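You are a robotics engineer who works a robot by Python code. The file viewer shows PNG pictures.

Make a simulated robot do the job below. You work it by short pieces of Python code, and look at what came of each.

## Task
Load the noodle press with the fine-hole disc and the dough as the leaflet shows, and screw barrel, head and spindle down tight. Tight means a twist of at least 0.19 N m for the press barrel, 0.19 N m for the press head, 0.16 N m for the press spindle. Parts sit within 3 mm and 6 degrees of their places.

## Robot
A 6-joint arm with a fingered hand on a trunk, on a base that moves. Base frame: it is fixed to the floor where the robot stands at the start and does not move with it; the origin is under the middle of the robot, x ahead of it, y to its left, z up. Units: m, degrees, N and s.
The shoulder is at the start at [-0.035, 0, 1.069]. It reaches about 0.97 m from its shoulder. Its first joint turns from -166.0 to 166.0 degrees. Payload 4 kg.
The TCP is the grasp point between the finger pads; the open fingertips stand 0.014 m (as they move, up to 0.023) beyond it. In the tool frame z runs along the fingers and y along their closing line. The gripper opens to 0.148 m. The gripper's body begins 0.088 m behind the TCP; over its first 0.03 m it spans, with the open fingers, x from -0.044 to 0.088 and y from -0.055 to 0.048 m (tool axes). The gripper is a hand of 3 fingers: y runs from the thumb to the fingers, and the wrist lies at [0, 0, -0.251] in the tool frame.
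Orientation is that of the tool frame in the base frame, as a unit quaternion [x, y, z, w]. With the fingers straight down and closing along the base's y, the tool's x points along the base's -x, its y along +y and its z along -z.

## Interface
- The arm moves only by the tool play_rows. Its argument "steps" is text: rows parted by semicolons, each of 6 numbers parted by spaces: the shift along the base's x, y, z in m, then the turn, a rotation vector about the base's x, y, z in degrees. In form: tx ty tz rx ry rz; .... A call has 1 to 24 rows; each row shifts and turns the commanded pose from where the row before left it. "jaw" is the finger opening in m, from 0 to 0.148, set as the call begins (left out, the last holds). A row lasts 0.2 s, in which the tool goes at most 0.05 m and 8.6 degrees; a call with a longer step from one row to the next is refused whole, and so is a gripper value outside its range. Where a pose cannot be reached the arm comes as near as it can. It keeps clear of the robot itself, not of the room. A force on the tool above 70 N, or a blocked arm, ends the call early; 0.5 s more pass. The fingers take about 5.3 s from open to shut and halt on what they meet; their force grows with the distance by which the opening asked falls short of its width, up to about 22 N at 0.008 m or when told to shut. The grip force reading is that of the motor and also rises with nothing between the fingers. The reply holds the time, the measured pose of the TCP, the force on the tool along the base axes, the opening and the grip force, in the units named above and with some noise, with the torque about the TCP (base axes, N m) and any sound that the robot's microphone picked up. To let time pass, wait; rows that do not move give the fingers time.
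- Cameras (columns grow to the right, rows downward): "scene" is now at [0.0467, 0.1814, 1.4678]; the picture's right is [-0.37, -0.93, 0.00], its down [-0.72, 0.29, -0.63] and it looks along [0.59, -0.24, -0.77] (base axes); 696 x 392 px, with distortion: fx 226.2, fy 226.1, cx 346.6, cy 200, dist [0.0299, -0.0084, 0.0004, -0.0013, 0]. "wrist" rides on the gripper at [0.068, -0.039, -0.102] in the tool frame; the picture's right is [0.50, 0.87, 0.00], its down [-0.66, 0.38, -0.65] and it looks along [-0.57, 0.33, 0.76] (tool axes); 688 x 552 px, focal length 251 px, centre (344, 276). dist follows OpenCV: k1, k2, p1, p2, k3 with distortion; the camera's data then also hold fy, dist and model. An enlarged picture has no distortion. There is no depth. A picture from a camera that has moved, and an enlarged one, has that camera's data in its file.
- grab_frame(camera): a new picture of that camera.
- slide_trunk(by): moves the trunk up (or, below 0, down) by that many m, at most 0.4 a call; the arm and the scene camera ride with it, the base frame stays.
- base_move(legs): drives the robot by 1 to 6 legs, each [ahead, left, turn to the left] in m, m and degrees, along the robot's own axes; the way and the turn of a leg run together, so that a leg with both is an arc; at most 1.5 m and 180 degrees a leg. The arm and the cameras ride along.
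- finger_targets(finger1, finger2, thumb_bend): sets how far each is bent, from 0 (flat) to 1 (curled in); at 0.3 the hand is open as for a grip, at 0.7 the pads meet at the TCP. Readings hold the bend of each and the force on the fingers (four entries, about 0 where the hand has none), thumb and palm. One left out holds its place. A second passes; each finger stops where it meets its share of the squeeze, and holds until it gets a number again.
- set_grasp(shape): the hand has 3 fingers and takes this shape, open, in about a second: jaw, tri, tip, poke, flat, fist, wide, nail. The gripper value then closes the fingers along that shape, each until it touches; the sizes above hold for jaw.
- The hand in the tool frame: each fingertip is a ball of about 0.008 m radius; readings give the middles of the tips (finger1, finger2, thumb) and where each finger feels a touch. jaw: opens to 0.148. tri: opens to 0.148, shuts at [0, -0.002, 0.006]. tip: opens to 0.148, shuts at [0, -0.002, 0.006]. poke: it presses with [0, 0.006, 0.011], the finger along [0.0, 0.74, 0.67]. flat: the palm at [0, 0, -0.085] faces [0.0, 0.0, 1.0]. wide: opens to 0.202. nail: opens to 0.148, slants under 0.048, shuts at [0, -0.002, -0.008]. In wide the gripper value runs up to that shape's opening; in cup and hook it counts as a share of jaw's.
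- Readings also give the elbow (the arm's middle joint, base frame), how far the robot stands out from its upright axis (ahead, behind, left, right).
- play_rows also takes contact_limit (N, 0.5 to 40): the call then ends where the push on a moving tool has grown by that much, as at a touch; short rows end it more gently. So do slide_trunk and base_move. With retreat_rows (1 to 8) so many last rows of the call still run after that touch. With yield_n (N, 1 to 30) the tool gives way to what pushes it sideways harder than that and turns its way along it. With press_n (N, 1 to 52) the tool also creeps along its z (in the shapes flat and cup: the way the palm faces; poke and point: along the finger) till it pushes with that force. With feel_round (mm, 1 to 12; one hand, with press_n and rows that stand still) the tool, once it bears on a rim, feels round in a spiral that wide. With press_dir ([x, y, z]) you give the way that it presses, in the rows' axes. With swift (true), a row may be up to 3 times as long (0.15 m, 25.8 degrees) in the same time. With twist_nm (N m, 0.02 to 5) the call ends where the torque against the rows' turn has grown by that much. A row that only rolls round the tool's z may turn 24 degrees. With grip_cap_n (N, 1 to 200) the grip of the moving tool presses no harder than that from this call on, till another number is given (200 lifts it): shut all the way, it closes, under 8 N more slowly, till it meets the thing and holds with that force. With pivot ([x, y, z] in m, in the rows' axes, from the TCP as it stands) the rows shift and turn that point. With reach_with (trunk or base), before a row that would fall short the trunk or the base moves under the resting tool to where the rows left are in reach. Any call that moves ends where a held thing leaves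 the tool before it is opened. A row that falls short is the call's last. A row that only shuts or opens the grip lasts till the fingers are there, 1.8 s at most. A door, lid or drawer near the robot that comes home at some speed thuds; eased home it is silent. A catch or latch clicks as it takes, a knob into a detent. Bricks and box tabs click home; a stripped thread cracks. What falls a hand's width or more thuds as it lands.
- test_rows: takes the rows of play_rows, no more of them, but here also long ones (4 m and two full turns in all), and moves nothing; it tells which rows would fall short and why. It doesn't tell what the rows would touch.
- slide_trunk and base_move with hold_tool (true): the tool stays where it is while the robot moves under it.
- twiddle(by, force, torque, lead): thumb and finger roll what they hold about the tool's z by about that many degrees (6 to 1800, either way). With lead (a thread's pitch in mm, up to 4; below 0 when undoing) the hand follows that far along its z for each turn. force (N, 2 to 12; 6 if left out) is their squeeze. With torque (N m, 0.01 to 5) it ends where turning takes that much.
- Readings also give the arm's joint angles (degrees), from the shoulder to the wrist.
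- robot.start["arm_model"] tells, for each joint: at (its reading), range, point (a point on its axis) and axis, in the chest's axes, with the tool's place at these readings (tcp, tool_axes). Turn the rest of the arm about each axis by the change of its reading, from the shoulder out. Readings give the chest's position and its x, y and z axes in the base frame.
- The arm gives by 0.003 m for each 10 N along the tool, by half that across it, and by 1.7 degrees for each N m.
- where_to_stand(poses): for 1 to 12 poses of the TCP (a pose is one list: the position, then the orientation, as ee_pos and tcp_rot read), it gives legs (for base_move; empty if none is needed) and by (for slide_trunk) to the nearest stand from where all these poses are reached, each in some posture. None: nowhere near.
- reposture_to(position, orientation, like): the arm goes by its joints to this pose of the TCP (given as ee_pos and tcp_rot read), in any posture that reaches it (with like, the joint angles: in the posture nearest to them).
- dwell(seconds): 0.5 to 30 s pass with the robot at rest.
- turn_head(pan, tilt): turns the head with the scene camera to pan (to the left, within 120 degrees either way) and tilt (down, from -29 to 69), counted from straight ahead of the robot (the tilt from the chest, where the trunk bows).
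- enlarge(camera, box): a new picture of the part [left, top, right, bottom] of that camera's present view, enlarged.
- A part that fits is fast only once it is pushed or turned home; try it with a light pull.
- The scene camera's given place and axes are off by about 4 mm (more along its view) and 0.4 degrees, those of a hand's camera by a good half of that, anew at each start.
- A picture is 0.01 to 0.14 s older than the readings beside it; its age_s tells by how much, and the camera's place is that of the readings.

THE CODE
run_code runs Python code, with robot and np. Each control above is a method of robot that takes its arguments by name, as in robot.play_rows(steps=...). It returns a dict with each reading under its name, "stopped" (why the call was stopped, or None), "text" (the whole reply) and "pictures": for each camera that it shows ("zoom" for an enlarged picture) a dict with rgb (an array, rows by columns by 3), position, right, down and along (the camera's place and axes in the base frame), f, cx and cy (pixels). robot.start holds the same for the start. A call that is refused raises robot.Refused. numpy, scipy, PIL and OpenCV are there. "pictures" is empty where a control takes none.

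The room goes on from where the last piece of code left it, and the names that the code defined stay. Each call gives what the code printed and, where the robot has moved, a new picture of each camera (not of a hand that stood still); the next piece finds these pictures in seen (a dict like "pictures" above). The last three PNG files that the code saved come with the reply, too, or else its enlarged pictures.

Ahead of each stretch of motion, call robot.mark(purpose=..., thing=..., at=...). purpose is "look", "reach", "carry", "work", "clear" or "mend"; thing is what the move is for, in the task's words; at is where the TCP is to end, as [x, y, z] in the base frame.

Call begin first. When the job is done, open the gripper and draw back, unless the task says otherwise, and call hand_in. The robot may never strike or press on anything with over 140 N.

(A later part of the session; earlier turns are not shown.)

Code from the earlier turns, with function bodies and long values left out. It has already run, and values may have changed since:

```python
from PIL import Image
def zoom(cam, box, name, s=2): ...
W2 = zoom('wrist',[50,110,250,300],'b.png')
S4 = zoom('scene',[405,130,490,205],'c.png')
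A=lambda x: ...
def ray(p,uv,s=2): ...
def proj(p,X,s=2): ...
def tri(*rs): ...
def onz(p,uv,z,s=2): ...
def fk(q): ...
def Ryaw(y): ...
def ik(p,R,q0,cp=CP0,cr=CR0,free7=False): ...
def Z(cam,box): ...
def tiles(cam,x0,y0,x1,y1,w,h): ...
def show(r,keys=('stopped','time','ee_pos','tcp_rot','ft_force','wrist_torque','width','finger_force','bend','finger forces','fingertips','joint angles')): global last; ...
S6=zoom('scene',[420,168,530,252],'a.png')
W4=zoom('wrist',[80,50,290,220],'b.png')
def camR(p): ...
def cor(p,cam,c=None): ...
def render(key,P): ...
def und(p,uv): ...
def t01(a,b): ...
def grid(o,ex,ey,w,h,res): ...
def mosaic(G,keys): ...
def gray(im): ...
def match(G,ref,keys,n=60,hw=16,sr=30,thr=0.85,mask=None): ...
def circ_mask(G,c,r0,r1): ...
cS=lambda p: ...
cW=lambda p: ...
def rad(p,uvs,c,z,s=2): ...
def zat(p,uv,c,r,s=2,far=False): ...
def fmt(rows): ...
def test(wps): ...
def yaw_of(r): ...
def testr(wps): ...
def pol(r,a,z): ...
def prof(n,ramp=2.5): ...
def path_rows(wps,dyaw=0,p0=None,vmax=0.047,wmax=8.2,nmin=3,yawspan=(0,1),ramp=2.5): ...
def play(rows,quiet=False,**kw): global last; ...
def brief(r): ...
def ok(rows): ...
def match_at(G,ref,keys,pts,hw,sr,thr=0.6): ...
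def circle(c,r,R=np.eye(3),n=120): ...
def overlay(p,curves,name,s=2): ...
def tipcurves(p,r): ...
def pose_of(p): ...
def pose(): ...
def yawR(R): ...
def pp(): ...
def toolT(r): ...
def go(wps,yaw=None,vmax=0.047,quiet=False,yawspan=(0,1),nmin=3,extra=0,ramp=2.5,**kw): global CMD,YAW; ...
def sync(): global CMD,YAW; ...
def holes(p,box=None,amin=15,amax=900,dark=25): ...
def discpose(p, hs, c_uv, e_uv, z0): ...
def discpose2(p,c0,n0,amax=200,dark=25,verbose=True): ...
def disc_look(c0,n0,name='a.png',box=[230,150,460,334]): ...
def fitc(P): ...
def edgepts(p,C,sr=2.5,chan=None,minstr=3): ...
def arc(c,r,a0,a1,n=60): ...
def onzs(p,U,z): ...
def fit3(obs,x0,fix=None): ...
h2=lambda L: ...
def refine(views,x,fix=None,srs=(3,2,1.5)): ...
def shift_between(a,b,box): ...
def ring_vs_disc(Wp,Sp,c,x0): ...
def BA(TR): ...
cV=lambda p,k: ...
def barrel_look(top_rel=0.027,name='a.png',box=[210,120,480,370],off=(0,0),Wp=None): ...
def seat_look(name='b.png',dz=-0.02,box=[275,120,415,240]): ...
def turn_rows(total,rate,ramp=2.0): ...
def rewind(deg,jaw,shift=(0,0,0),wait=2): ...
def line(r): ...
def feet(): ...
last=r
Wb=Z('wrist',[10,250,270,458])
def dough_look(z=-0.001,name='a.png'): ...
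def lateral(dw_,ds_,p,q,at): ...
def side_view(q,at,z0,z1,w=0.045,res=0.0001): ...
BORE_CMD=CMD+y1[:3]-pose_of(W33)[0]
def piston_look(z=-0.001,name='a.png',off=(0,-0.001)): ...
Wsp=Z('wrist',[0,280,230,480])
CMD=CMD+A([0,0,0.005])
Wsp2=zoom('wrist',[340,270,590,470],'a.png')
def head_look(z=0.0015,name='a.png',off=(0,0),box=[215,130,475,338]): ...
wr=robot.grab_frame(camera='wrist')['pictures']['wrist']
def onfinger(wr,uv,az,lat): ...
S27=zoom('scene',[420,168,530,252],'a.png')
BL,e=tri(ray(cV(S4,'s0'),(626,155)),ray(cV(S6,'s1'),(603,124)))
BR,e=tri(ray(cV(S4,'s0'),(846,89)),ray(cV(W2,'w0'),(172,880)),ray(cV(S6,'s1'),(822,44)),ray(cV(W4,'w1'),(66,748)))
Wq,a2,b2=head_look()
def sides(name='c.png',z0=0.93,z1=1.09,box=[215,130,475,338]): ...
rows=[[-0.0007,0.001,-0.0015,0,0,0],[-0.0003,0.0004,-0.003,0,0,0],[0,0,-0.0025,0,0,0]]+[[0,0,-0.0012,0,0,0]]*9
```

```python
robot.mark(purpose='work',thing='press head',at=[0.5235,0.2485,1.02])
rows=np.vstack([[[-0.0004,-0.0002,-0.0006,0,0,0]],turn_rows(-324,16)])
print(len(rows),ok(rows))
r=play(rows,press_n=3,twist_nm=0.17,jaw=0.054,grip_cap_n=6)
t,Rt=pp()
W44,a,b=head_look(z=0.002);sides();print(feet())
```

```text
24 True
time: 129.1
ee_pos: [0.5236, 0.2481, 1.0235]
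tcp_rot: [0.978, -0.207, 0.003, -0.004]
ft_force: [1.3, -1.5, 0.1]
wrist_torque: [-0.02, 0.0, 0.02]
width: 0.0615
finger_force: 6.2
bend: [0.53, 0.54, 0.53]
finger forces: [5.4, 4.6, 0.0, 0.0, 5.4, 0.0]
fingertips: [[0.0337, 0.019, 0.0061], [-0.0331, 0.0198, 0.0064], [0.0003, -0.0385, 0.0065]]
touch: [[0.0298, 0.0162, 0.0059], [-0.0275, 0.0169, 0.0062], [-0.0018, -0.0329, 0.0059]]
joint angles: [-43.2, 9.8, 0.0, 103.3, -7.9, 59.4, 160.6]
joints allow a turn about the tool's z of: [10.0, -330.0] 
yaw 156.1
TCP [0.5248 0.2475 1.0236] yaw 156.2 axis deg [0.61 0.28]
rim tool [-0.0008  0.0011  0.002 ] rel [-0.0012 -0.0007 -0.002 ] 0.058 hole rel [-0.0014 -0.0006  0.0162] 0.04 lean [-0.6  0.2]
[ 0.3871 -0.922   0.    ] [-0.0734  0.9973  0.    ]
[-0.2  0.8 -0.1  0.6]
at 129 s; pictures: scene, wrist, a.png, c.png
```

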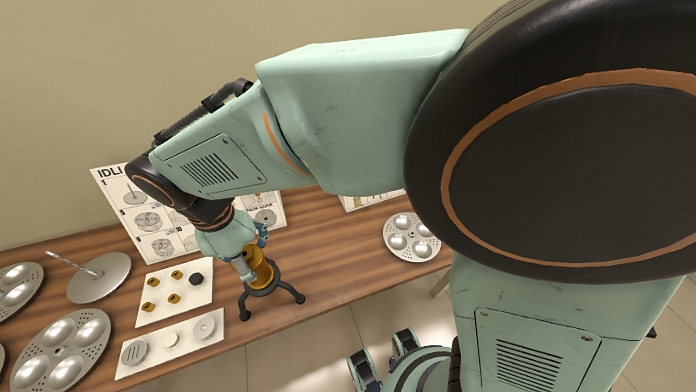

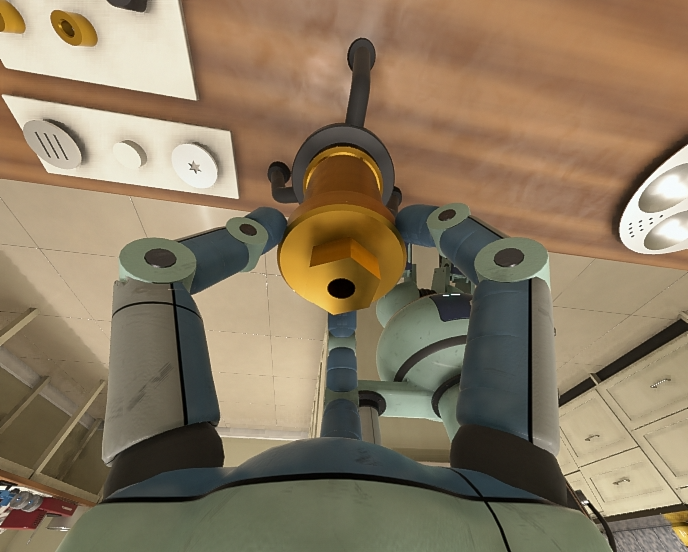

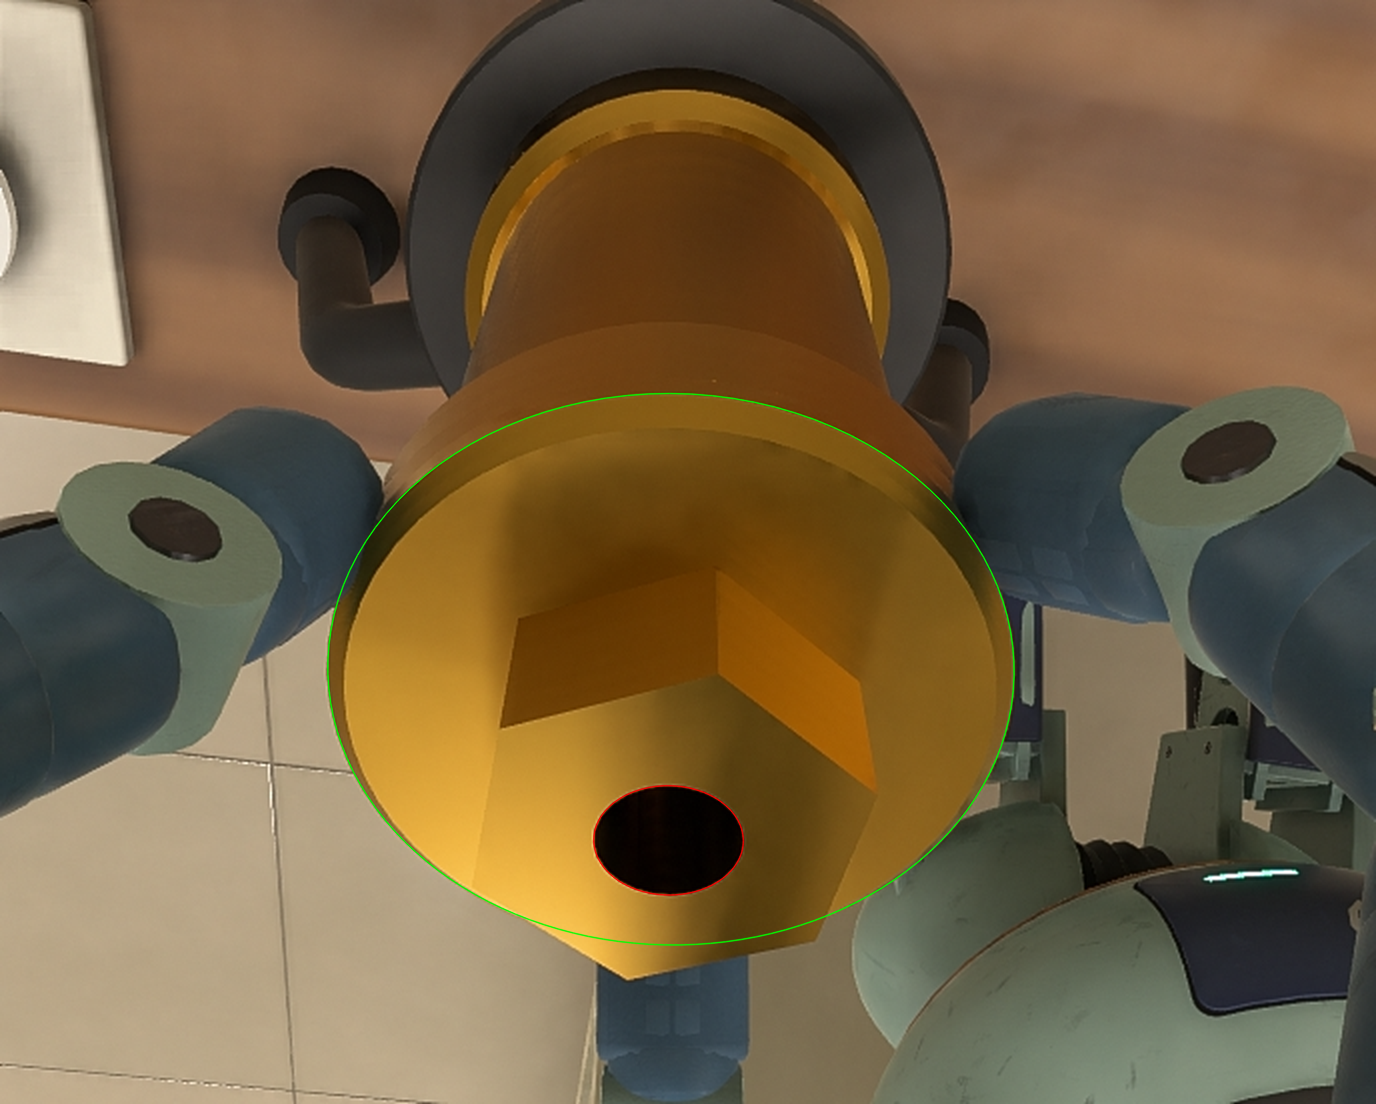

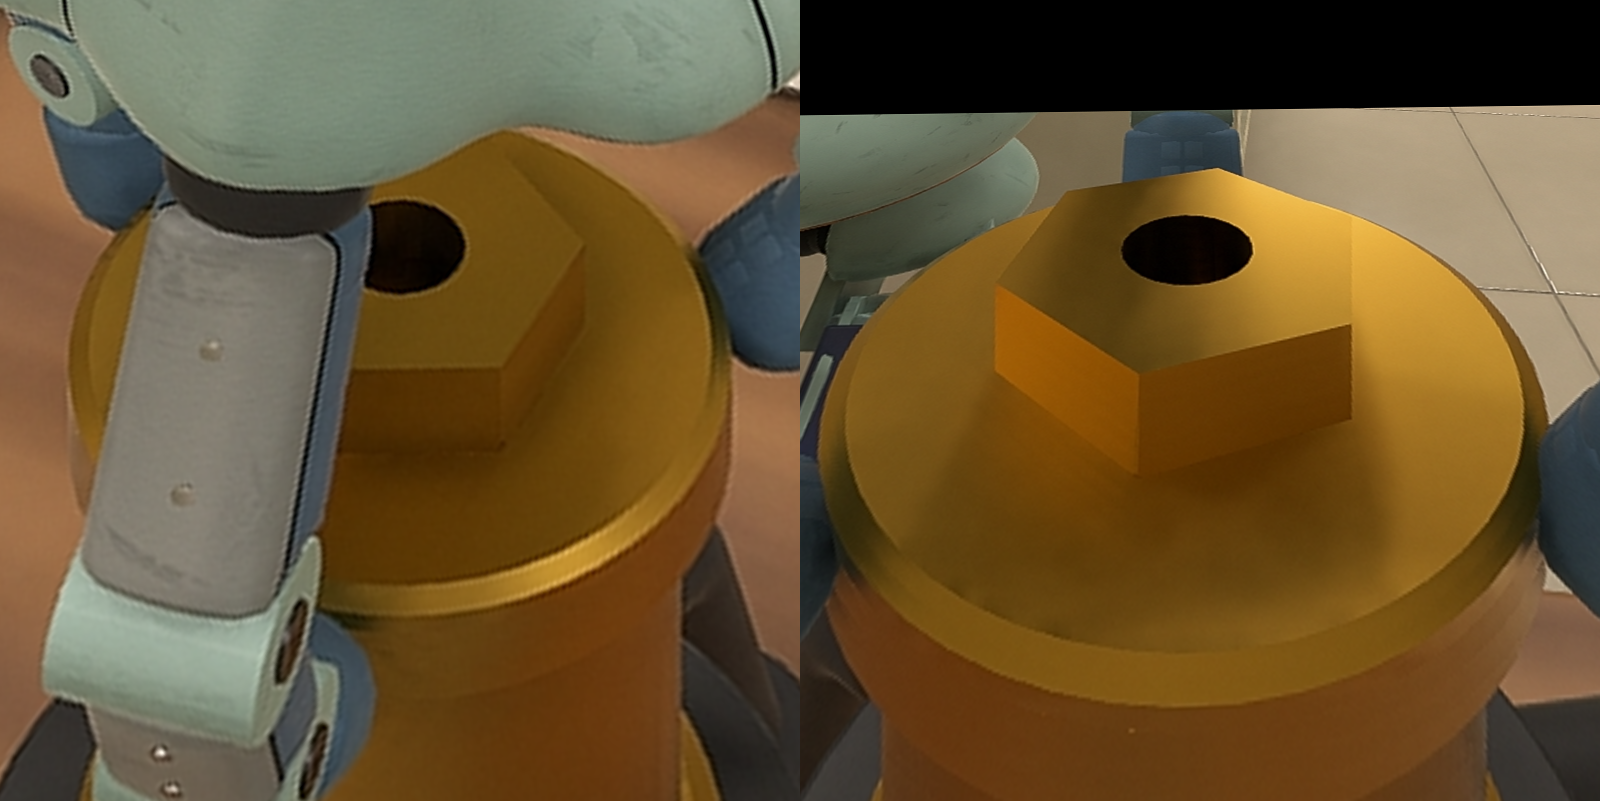

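```python
r=rewind(324,0.076,(-0.0005,0,-0.001));line(r)
W45,a,b=head_look(z=0.0005)
r=play([[0]*6]*2,jaw=0.054,grip_cap_n=7,quiet=True);line(r)
r=play(turn_rows(-216,10),press_n=3,twist_nm=0.15)
if not r['stopped']: r=play(turn_rows(-108,10),press_n=3,twist_nm=0.15)
t,Rt=pp()
W46,a,b=head_look(z=0.0005);sides();print(feet())
```

```text
{'stopped': None, 'time': 133.8, 'ee_pos': [0.5233, 0.2489, 1.0204], 'ft_force': [0.6, 0.0, -0.6], 'mean force': None, 'wrist_torque': [0.01, -0.02, 0.0], 'width': 0.076, 'finger forces': [0.1, 0.0, 0.1, 0.0, 0.0, 0.0]} j7 -163.1 []
rim tool [0.0001 0.0005 0.0007] rel [-0.0003 -0.0003 -0.0007] 0.029 hole rel [-0.0005 -0.0002  0.0175] 0.042 lean [-0.5  0.3]
{'stopped': None, 'time': 135.2, 'ee_pos': [0.523, 0.2483, 1.0218], 'ft_force': [0.0, -0.1, -0.8], 'mean force': [-0.01, -0.42, 0.12], 'wrist_torque': [-0.02, -0.01, 0.03], 'width': 0.063, 'finger forces': [6.2, 5.0, 0.0, 0.1, 5.2, 0.0]} j7 -163.0 []
time: 140.2
ee_pos: [0.524, 0.2475, 1.0186]
tcp_rot: [0.743, 0.669, -0.002, -0.001]
ft_force: [2.6, -3.1, 2.6]
wrist_torque: [0.02, 0.0, 0.07]
width: 0.0624
finger_force: 7.3
bend: [0.53, 0.54, 0.53]
finger forces: [6.3, 6.9, 0.0, 0.1, 4.7, 0.1]
fingertips: [[0.0334, 0.0205, 0.0059], [-0.0329, 0.0191, 0.0047], [0.0002, -0.0396, 0.0053]]
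touch: [[0.0287, 0.0165, 0.0064], [-0.028, 0.0153, 0.0052], [-0.0001, -0.0325, 0.0045]]
joint angles: [-43.0, 10.5, 0.0, 103.0, -7.6, 59.7, 52.4]
joints allow a turn about the tool's z of: [120.0, -220.0] 
yaw -96.0
time: 143.2
ee_pos: [0.5237, 0.2482, 1.0181]
tcp_rot: [0.978, -0.209, 0.002, -0.001]
ft_force: [-1.3, -1.4, 2.9]
wrist_torque: [-0.03, 0.01, 0.03]
width: 0.0625
finger_force: 6.8
bend: [0.53, 0.54, 0.53]
finger forces: [6.5, 6.1, 0.0, 0.0, 5.3, 0.0]
fingertips: [[0.0335, 0.0193, 0.0058], [-0.0318, 0.0188, 0.0057], [0.0002, -0.0396, 0.0053]]
touch: [[0.0285, 0.0162, 0.0065], [-0.0271, 0.0156, 0.0056], [-0.0002, -0.0333, 0.0051]]
joint angles: [-43.2, 10.3, 0.0, 103.5, -8.0, 59.1, 160.9]
joints allow a turn about the tool's z of: [10.0, -330.0] 
yaw 155.9
TCP [0.5237 0.249  1.0192] yaw 156.0 axis deg [ 0.33 -0.04]
rim tool [-0.0003  0.0007 -0.0006] rel [-0.0005 -0.0005  0.0006] 0.046 hole rel [-0.0007 -0.0004  0.0188] 0.04 lean [-0.4  0.2]
[ 0.388  -0.9216  0.    ] [-0.0951  0.9955  0.    ]
[-0.6  0.7 -0.4  0.5]
at 143 s; pictures: scene, wrist, a.png, c.png
```

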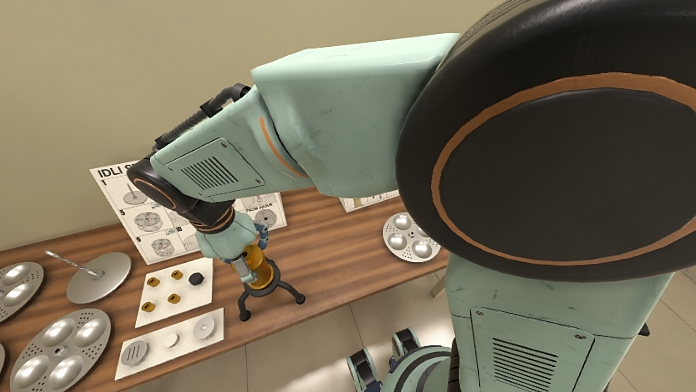

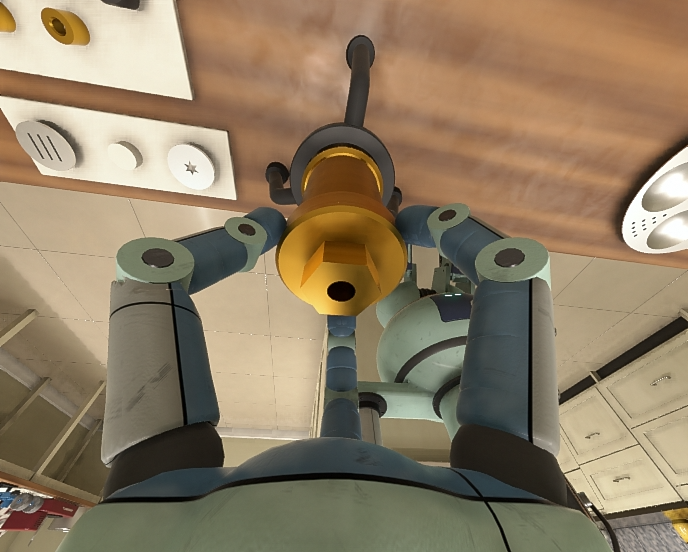

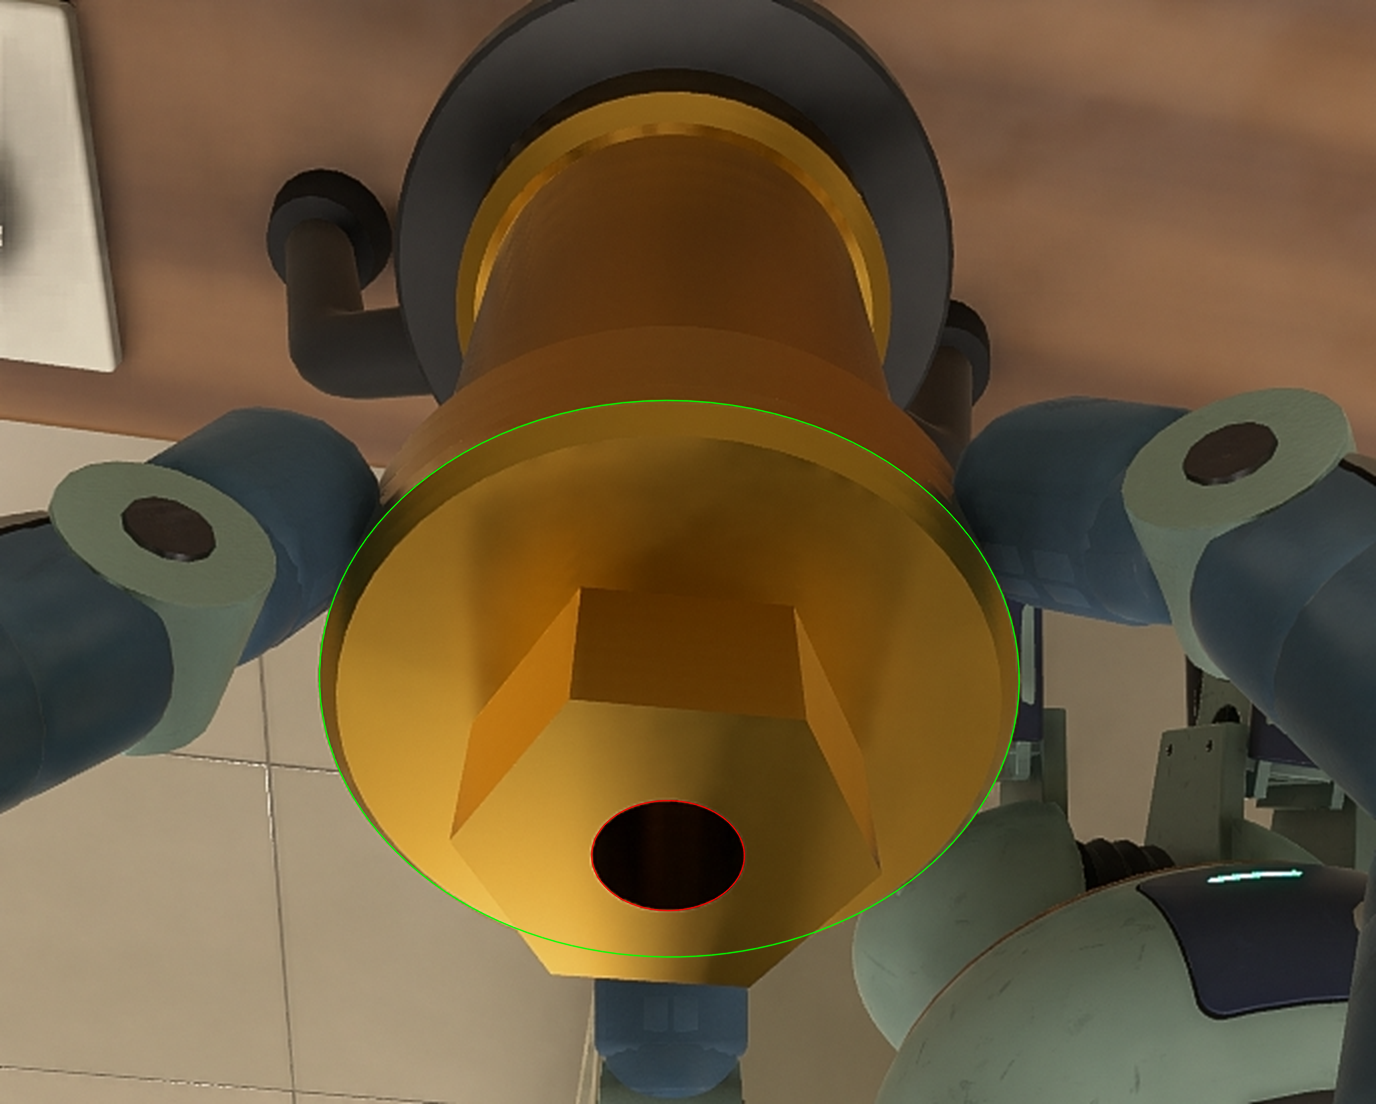

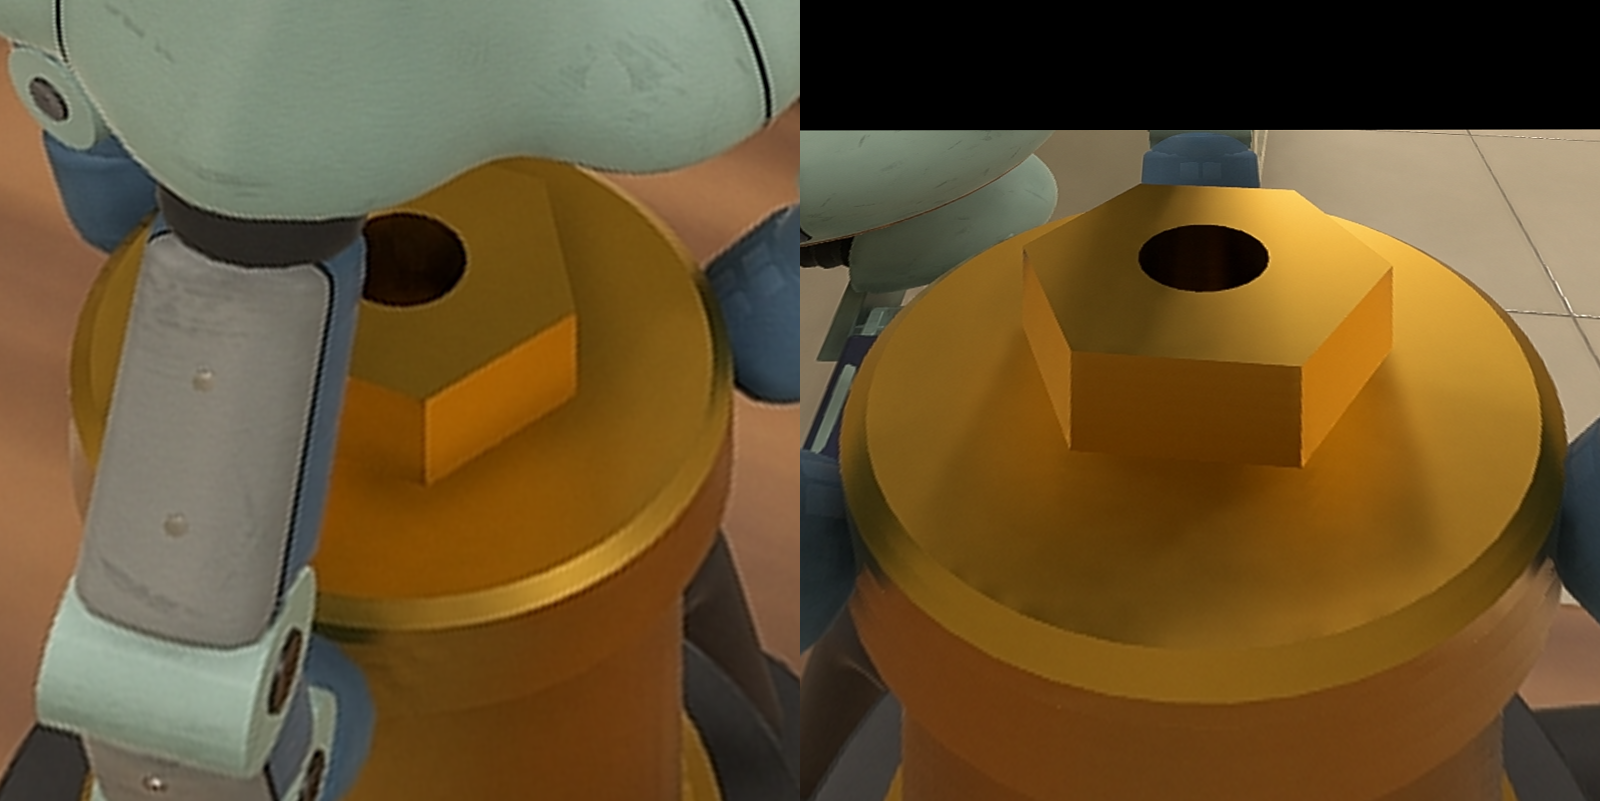

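```python
r=rewind(170,0.076,(-0.0002,-0.0004,0));line(r)
r=play([[0]*6]*2,jaw=0.054,grip_cap_n=7,quiet=True);line(r)
r=play(turn_rows(-170,8),press_n=3,twist_nm=0.15)
t,Rt=pp()
W47,a,b=head_look(z=-0.001);sides();print(feet())
```

```text
{'stopped': None, 'time': 147.2, 'ee_pos': [0.5242, 0.2484, 1.0178], 'ft_force': [-0.2, -0.4, -1.6], 'mean force': None, 'wrist_torque': [0.01, -0.03, -0.02], 'width': 0.0758, 'finger forces': [0.1, 0.0, 0.0, 0.0, 0.0, 0.1]} j7 -9.9 []
{'stopped': None, 'time': 148.5, 'ee_pos': [0.5232, 0.2488, 1.0161], 'ft_force': [0.3, -0.9, 0.1], 'mean force': [0.0, -0.33, 0.17], 'wrist_torque': [-0.02, 0.01, -0.01], 'width': 0.0624, 'finger forces': [5.2, 5.8, 0.0, 0.0, 5.3, 0.1]} j7 -9.7 []
time: 151.1
ee_pos: [0.5238, 0.2494, 1.0159]
tcp_rot: [0.745, 0.667, 0.002, -0.001]
ft_force: [0.9, 1.8, 0.8]
wrist_torque: [-0.02, -0.05, -0.08]
width: 0.0618
finger_force: 6.7
bend: [0.54, 0.53, 0.53]
finger forces: [5.0, 6.8, 0.0, 0.0, 5.8, 0.0]
fingertips: [[0.0318, 0.0207, 0.0065], [-0.0348, 0.0184, 0.0053], [0.0005, -0.0396, 0.0057]]
touch: [[0.027, 0.0159, 0.0061], [-0.0294, 0.0155, 0.0054], [0.0001, -0.0332, 0.0062]]
joint angles: [-43.0, 10.5, 0.0, 103.3, -7.6, 59.0, 52.8]
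joints allow a turn about the tool's z of: [120.0, -220.0]
stopped in row 11: the torque grew by the amount asked; the commanded pose is now the measured one 
yaw -96.3
TCP [0.5231 0.2515 1.0175] yaw -96.4 axis deg [0.03 0.4 ]
rim tool [-0.0027  0.001  -0.0011] rel [ 0.0007 -0.0028  0.0011] 0.043 hole rel [ 0.0006 -0.0031  0.0193] 0.026 lean [-0.2 -0.8]
[ 0.3855 -0.9227  0.    ] [-0.9239 -0.3826  0.    ]
[0.5 0.5 0.8 0.4]
at 151 s; pictures: scene, wrist, a.png, c.png
```

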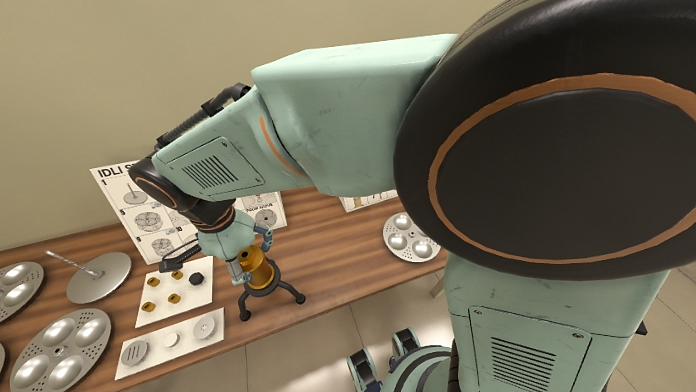

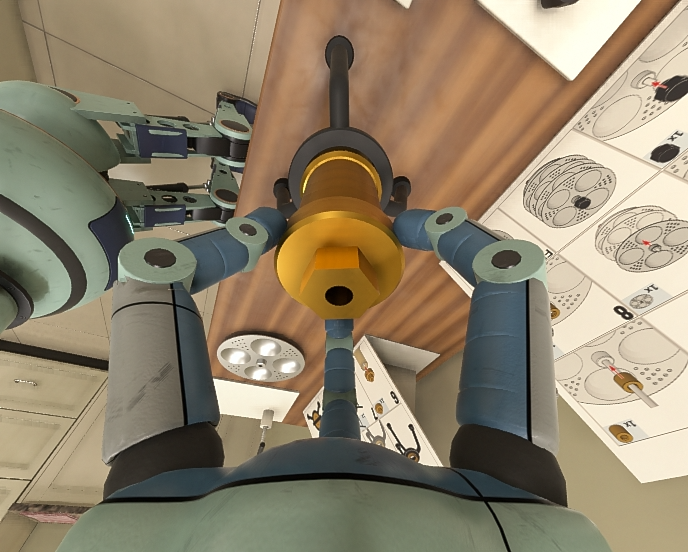

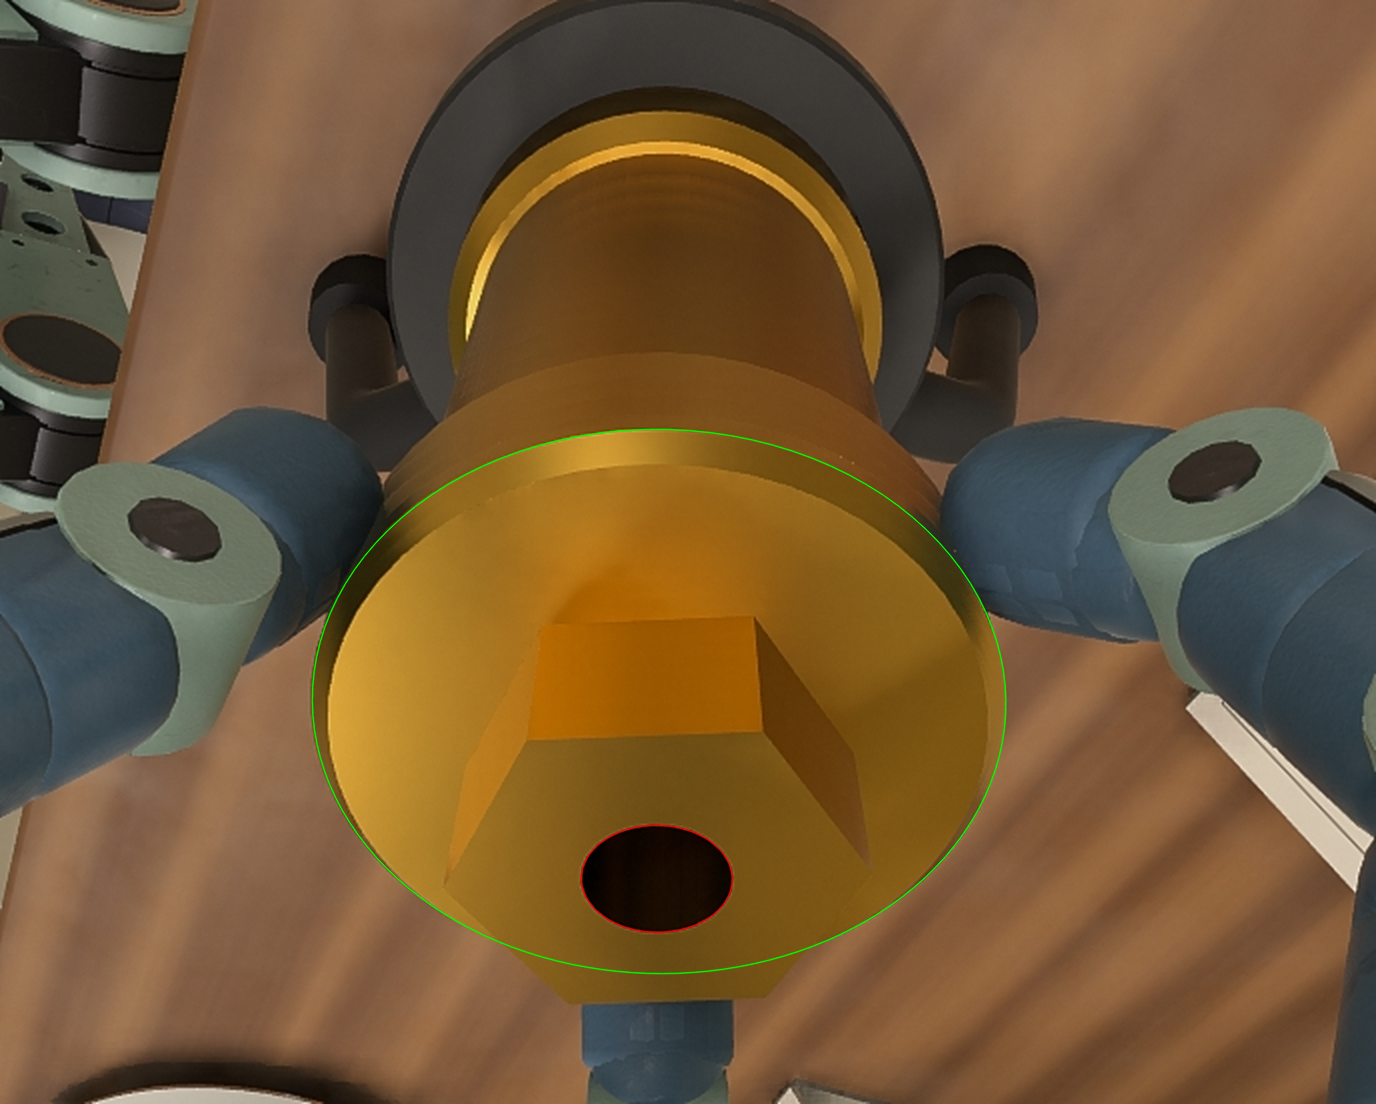

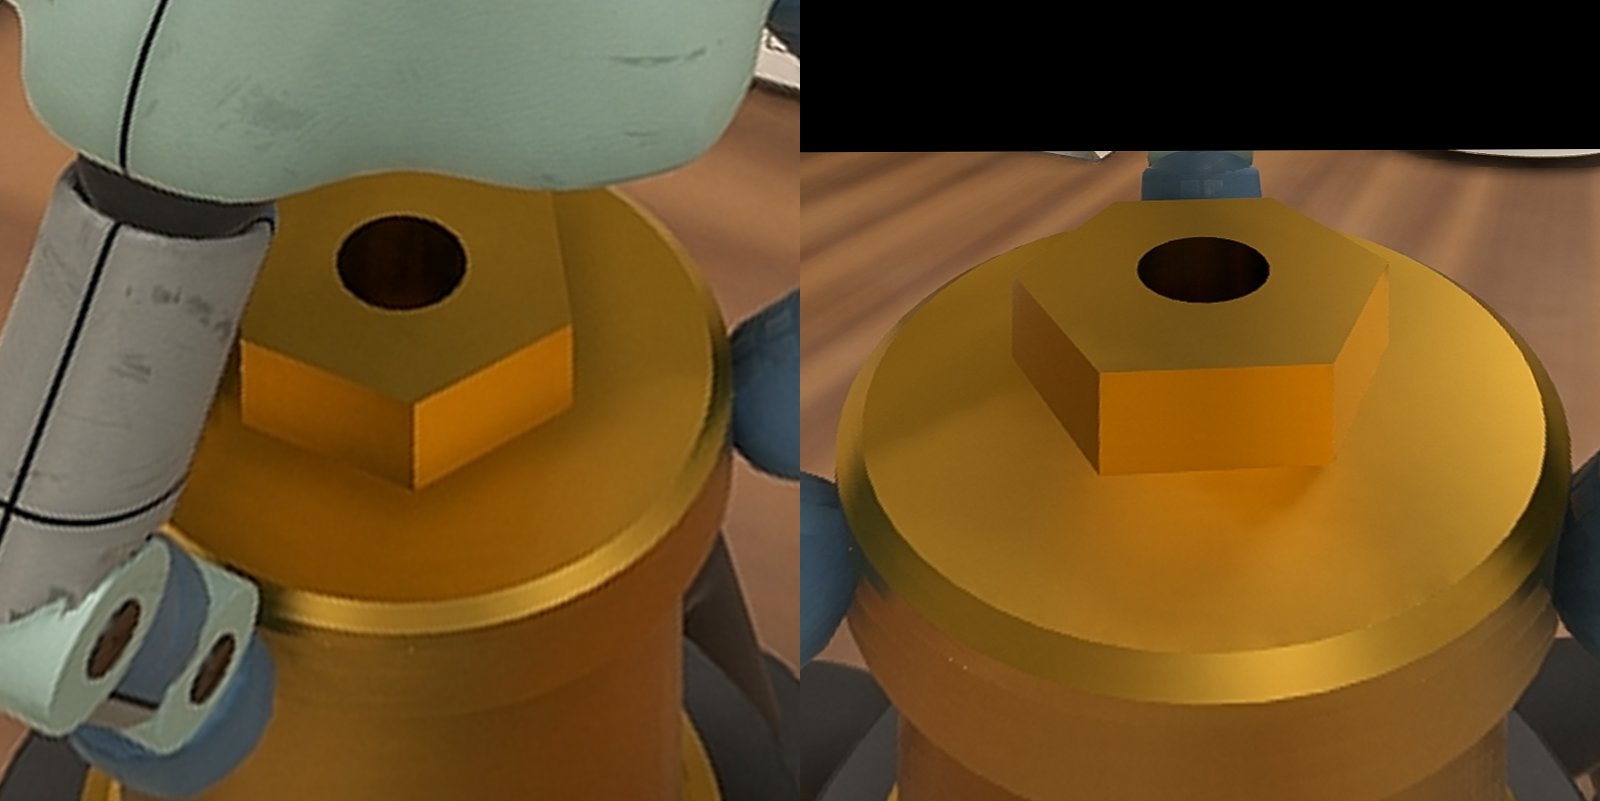

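```python
r=play([[0.0002,-0.001,0,0,0,-1],[0,-0.0008,0,0,0,-1.5],[0,0,0,0,0,-1.5],[0,0,0,0,0,-1]],press_n=4,twist_nm=0.42,jaw=0.051,grip_cap_n=8,quiet=True);line(r);print(feet())
r=robot.dwell(seconds=0.5);last=r;brief(r)
```

```text
{'stopped': None, 'time': 152.3, 'ee_pos': [0.5241, 0.2479, 1.0146], 'ft_force': [0.2, 3.2, 2.9], 'mean force': None, 'wrist_torque': [0.01, -0.01, 0.22], 'width': 0.0625, 'finger forces': [6.8, 5.9, 0.1, 0.0, 6.4, 0.0]} j7 57.4 []
[0.1 0.8 0.2 0.7]
time: 152.8
ee_pos: [0.5241, 0.2481, 1.0146]
tcp_rot: [0.772, 0.636, 0.003, -0.002]
ft_force: [0.8, 2.2, 3.5]
mean force: [1.37, 2.8, 2.7]
wrist_torque: [0.01, -0.04, 0.25]
width: 0.0625
finger_force: 7.9
bend: [0.54, 0.54, 0.53]
finger forces: [7.0, 6.2, 0.1, 0.1, 6.3, 0.0]
fingertips: [[0.0331, 0.0186, 0.0041], [-0.033, 0.0203, 0.0051], [0.0, -0.0393, 0.0053]]
touch: [[0.0286, 0.0157, 0.0056], [-0.0287, 0.0172, 0.0049], [0.0002, -0.0329, 0.0047]]
joint angles: [-42.8, 10.3, 0.0, 103.8, -7.5, 58.5, 57.3] 
yaw -101.0
at 153 s; pictures: scene, wrist, 410_zoom.png
```

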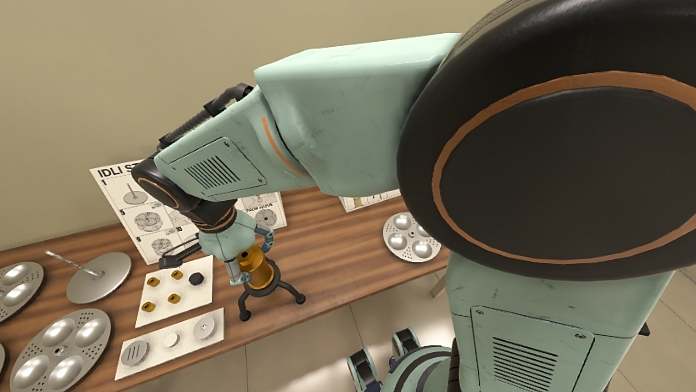

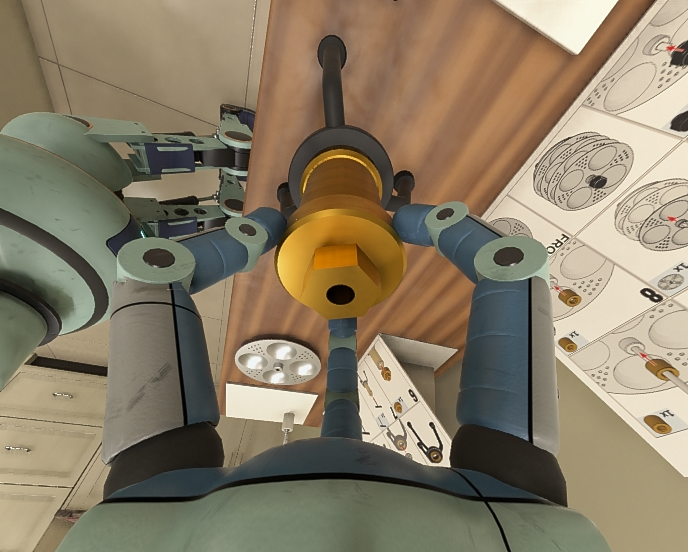

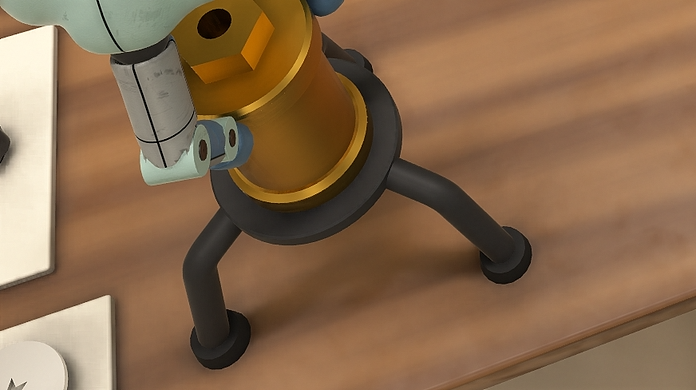

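```python
r=play([[0.0001,0.0003,-0.0003,0,0,-0.8],[0,0,0,0,0,-0.7],[0]*6],quiet=True);line(r);print(feet())
S29=zoom('scene',[452,166,500,204],'a.png')
```

```text
{'stopped': None, 'time': 153.4, 'ee_pos': [0.524, 0.248, 1.0142], 'ft_force': [1.2, 3.0, 5.1], 'mean force': None, 'wrist_torque': [0.05, 0.02, 0.28], 'width': 0.0623, 'finger forces': [7.2, 6.0, 0.1, 0.0, 6.4, 0.0]} j7 59.0 []
[0.1 0.7 0.2 0.6]
a.png (390, 696, 3) {'f': 2331.2, 'cx': -975.9, 'cy': 348.7}
at 153 s; pictures: scene, wrist, a.png
```

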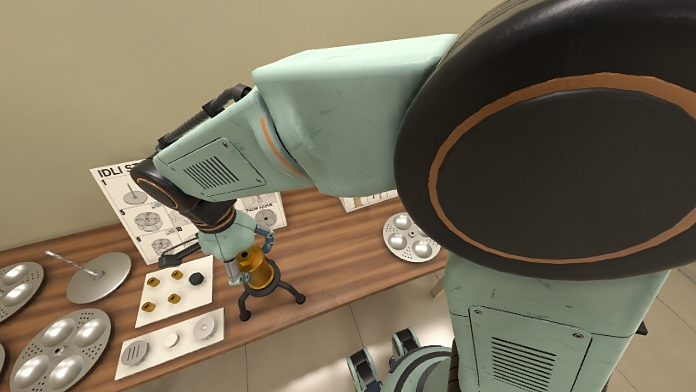

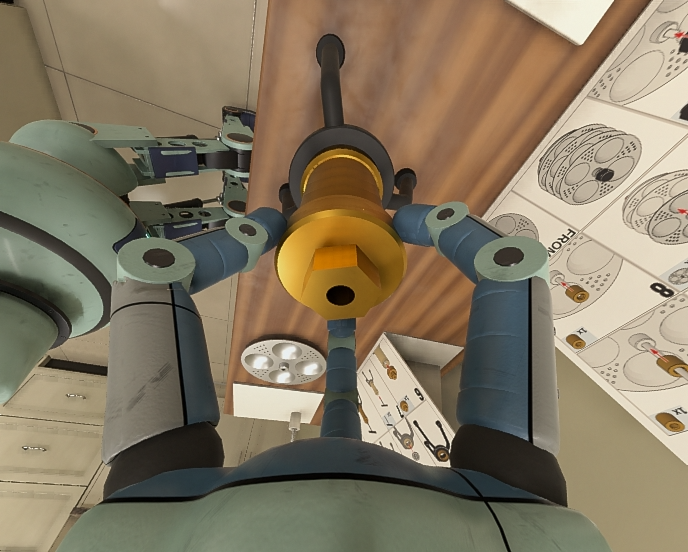

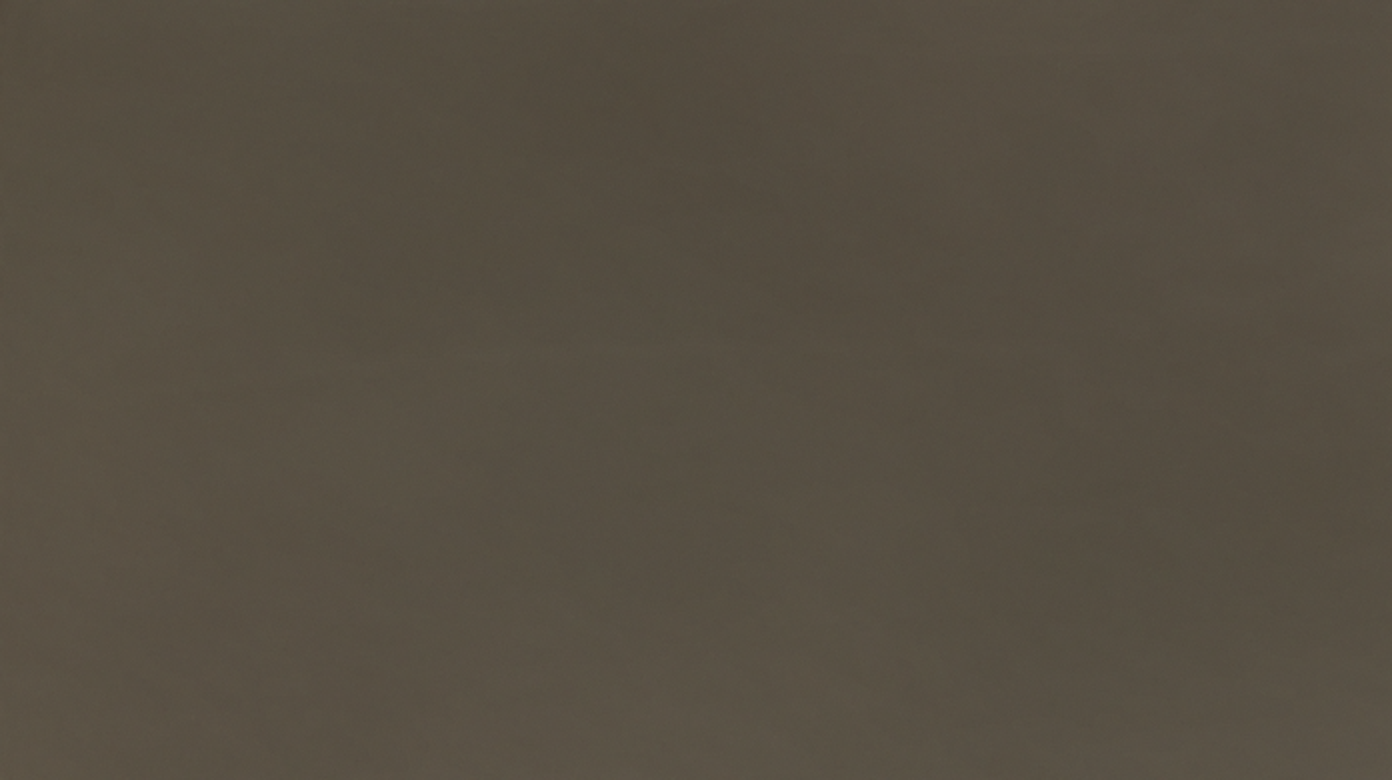

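```python
r=play([[0,0,0,0,0,-0.7],[0,0,0,0,0,-0.6],[0]*6,[0]*6],quiet=True);line(r);print(feet())
q=cS(S27)
bl=onz(q,(610,130),0.9102);br=onz(q,(816,39),0.9102);print(bl,br,(bl+br)/2,np.degrees(np.arctan2(*(bl-br)[1::-1])))
q=cV(S6,'s1');bl0=onz(q,(603,124),0.9102);br0=onz(q,(822,44),0.9102);print((bl0+br0)/2,np.degrees(np.arctan2(*(bl0-br0)[1::-1])))
sl,e=fit3([(cW(Wsp2),h2([(270,400),(540,372),(410,308),(365,465),(500,430),(330,328)])),(cW(Wsp),h2([(565,348),(650,309),(780,338),(810,463),(640,420)]))],[0.61,-0.503,0.85,0.016]);print('sleeve top',sl,e)
print('neck',tri(ray(cW(Wsp2),(519,866)),ray(cW(Wsp),(350,910))))
print('crest z',[zat(cW(Wsp2),u,sl,0.0058) for u in [(405,368),(412,405),(422,447),(431,488),(444,532),(455,579),(467,629),(480,683)]])
o,d1=ray(cW(Wsp2),(400,615));o,d2=ray(cW(Wsp2),(515,603));print('shaft dia',np.linalg.norm(d1/np.linalg.norm(d1[:2])-d2/np.linalg.norm(d2[:2]))*np.linalg.norm(sl[:2]-o[:2]))
o,d1=ray(cW(Wb),(1100,460));o,d2=ray(cW(Wb),(1105,611));print('bar dia',np.linalg.norm(d1-d2)*np.linalg.norm(BL+A([0,-0.012,0])-o))
```

```text
{'stopped': None, 'time': 154.4, 'ee_pos': [0.5237, 0.2481, 1.0141], 'ft_force': [0.9, 3.6, 4.0], 'mean force': [1.38, 2.99, 5.24], 'wrist_torque': [0.04, -0.02, 0.27], 'width': 0.0621, 'finger forces': [7.5, 6.3, 0.0, 0.0, 6.0, 0.0]} j7 59.9 []
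[0.  0.7 0.1 0.6]
[ 0.6038 -0.4502  0.9102] [ 0.6138 -0.5577  0.9102] [ 0.6088 -0.5039  0.9102] 95.3105052704461
[ 0.609  -0.5034  0.9102] 91.85455612849033
sleeve top [ 0.609  -0.5052  0.8501  0.016 ] 0.286
neck (array([ 0.6126, -0.5052,  0.9015]), [0.0006, 0.0006])
crest z [0.8507, 0.8558, 0.8613, 0.8665, 0.8717, 0.877, 0.8823, 0.8877]
shaft dia 0.011944425858265693
bar dia 0.013578041282412051
at 154 s; pictures: scene, wrist, 418_zoom.png
```

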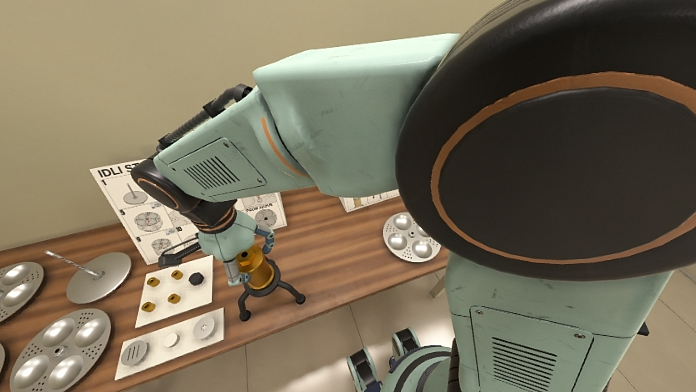

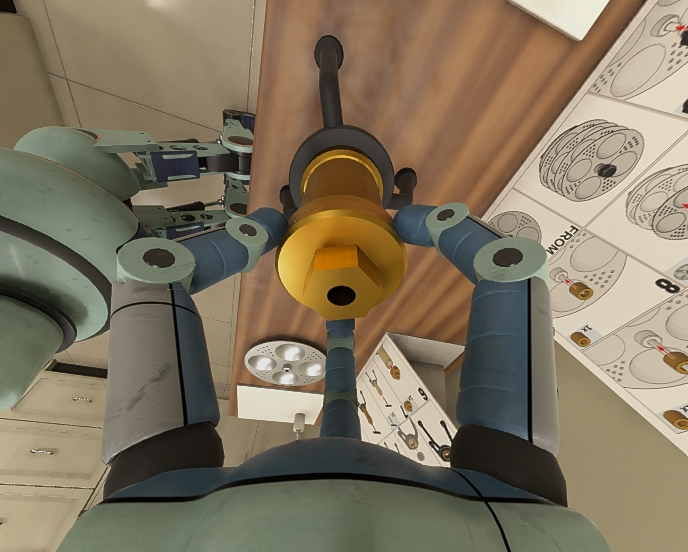

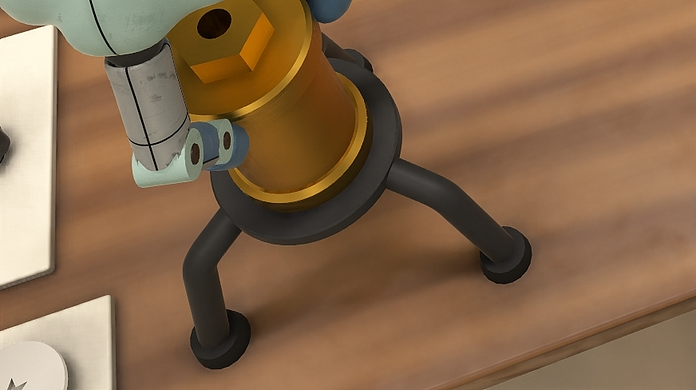

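```python
r=play([[0]*6,[0,0,0,0,0,-0.8],[0,0,0,0,0,-0.8],[0]*6,[0]*6],jaw=0.046,grip_cap_n=11,quiet=True);line(r);print(feet())
```

```text
{'stopped': None, 'time': 155.6, 'ee_pos': [0.5236, 0.2479, 1.0141], 'ft_force': [-0.6, 4.1, 4.1], 'mean force': [0.04, 4.16, 3.18], 'wrist_torque': [0.01, 0.0, 0.33], 'width': 0.0621, 'finger forces': [10.6, 8.7, 0.1, 0.1, 9.4, 0.1]} j7 61.6 []
[0.2 0.5 0.4 0.3]
at 156 s; pictures: scene, wrist, 421_zoom.png
```

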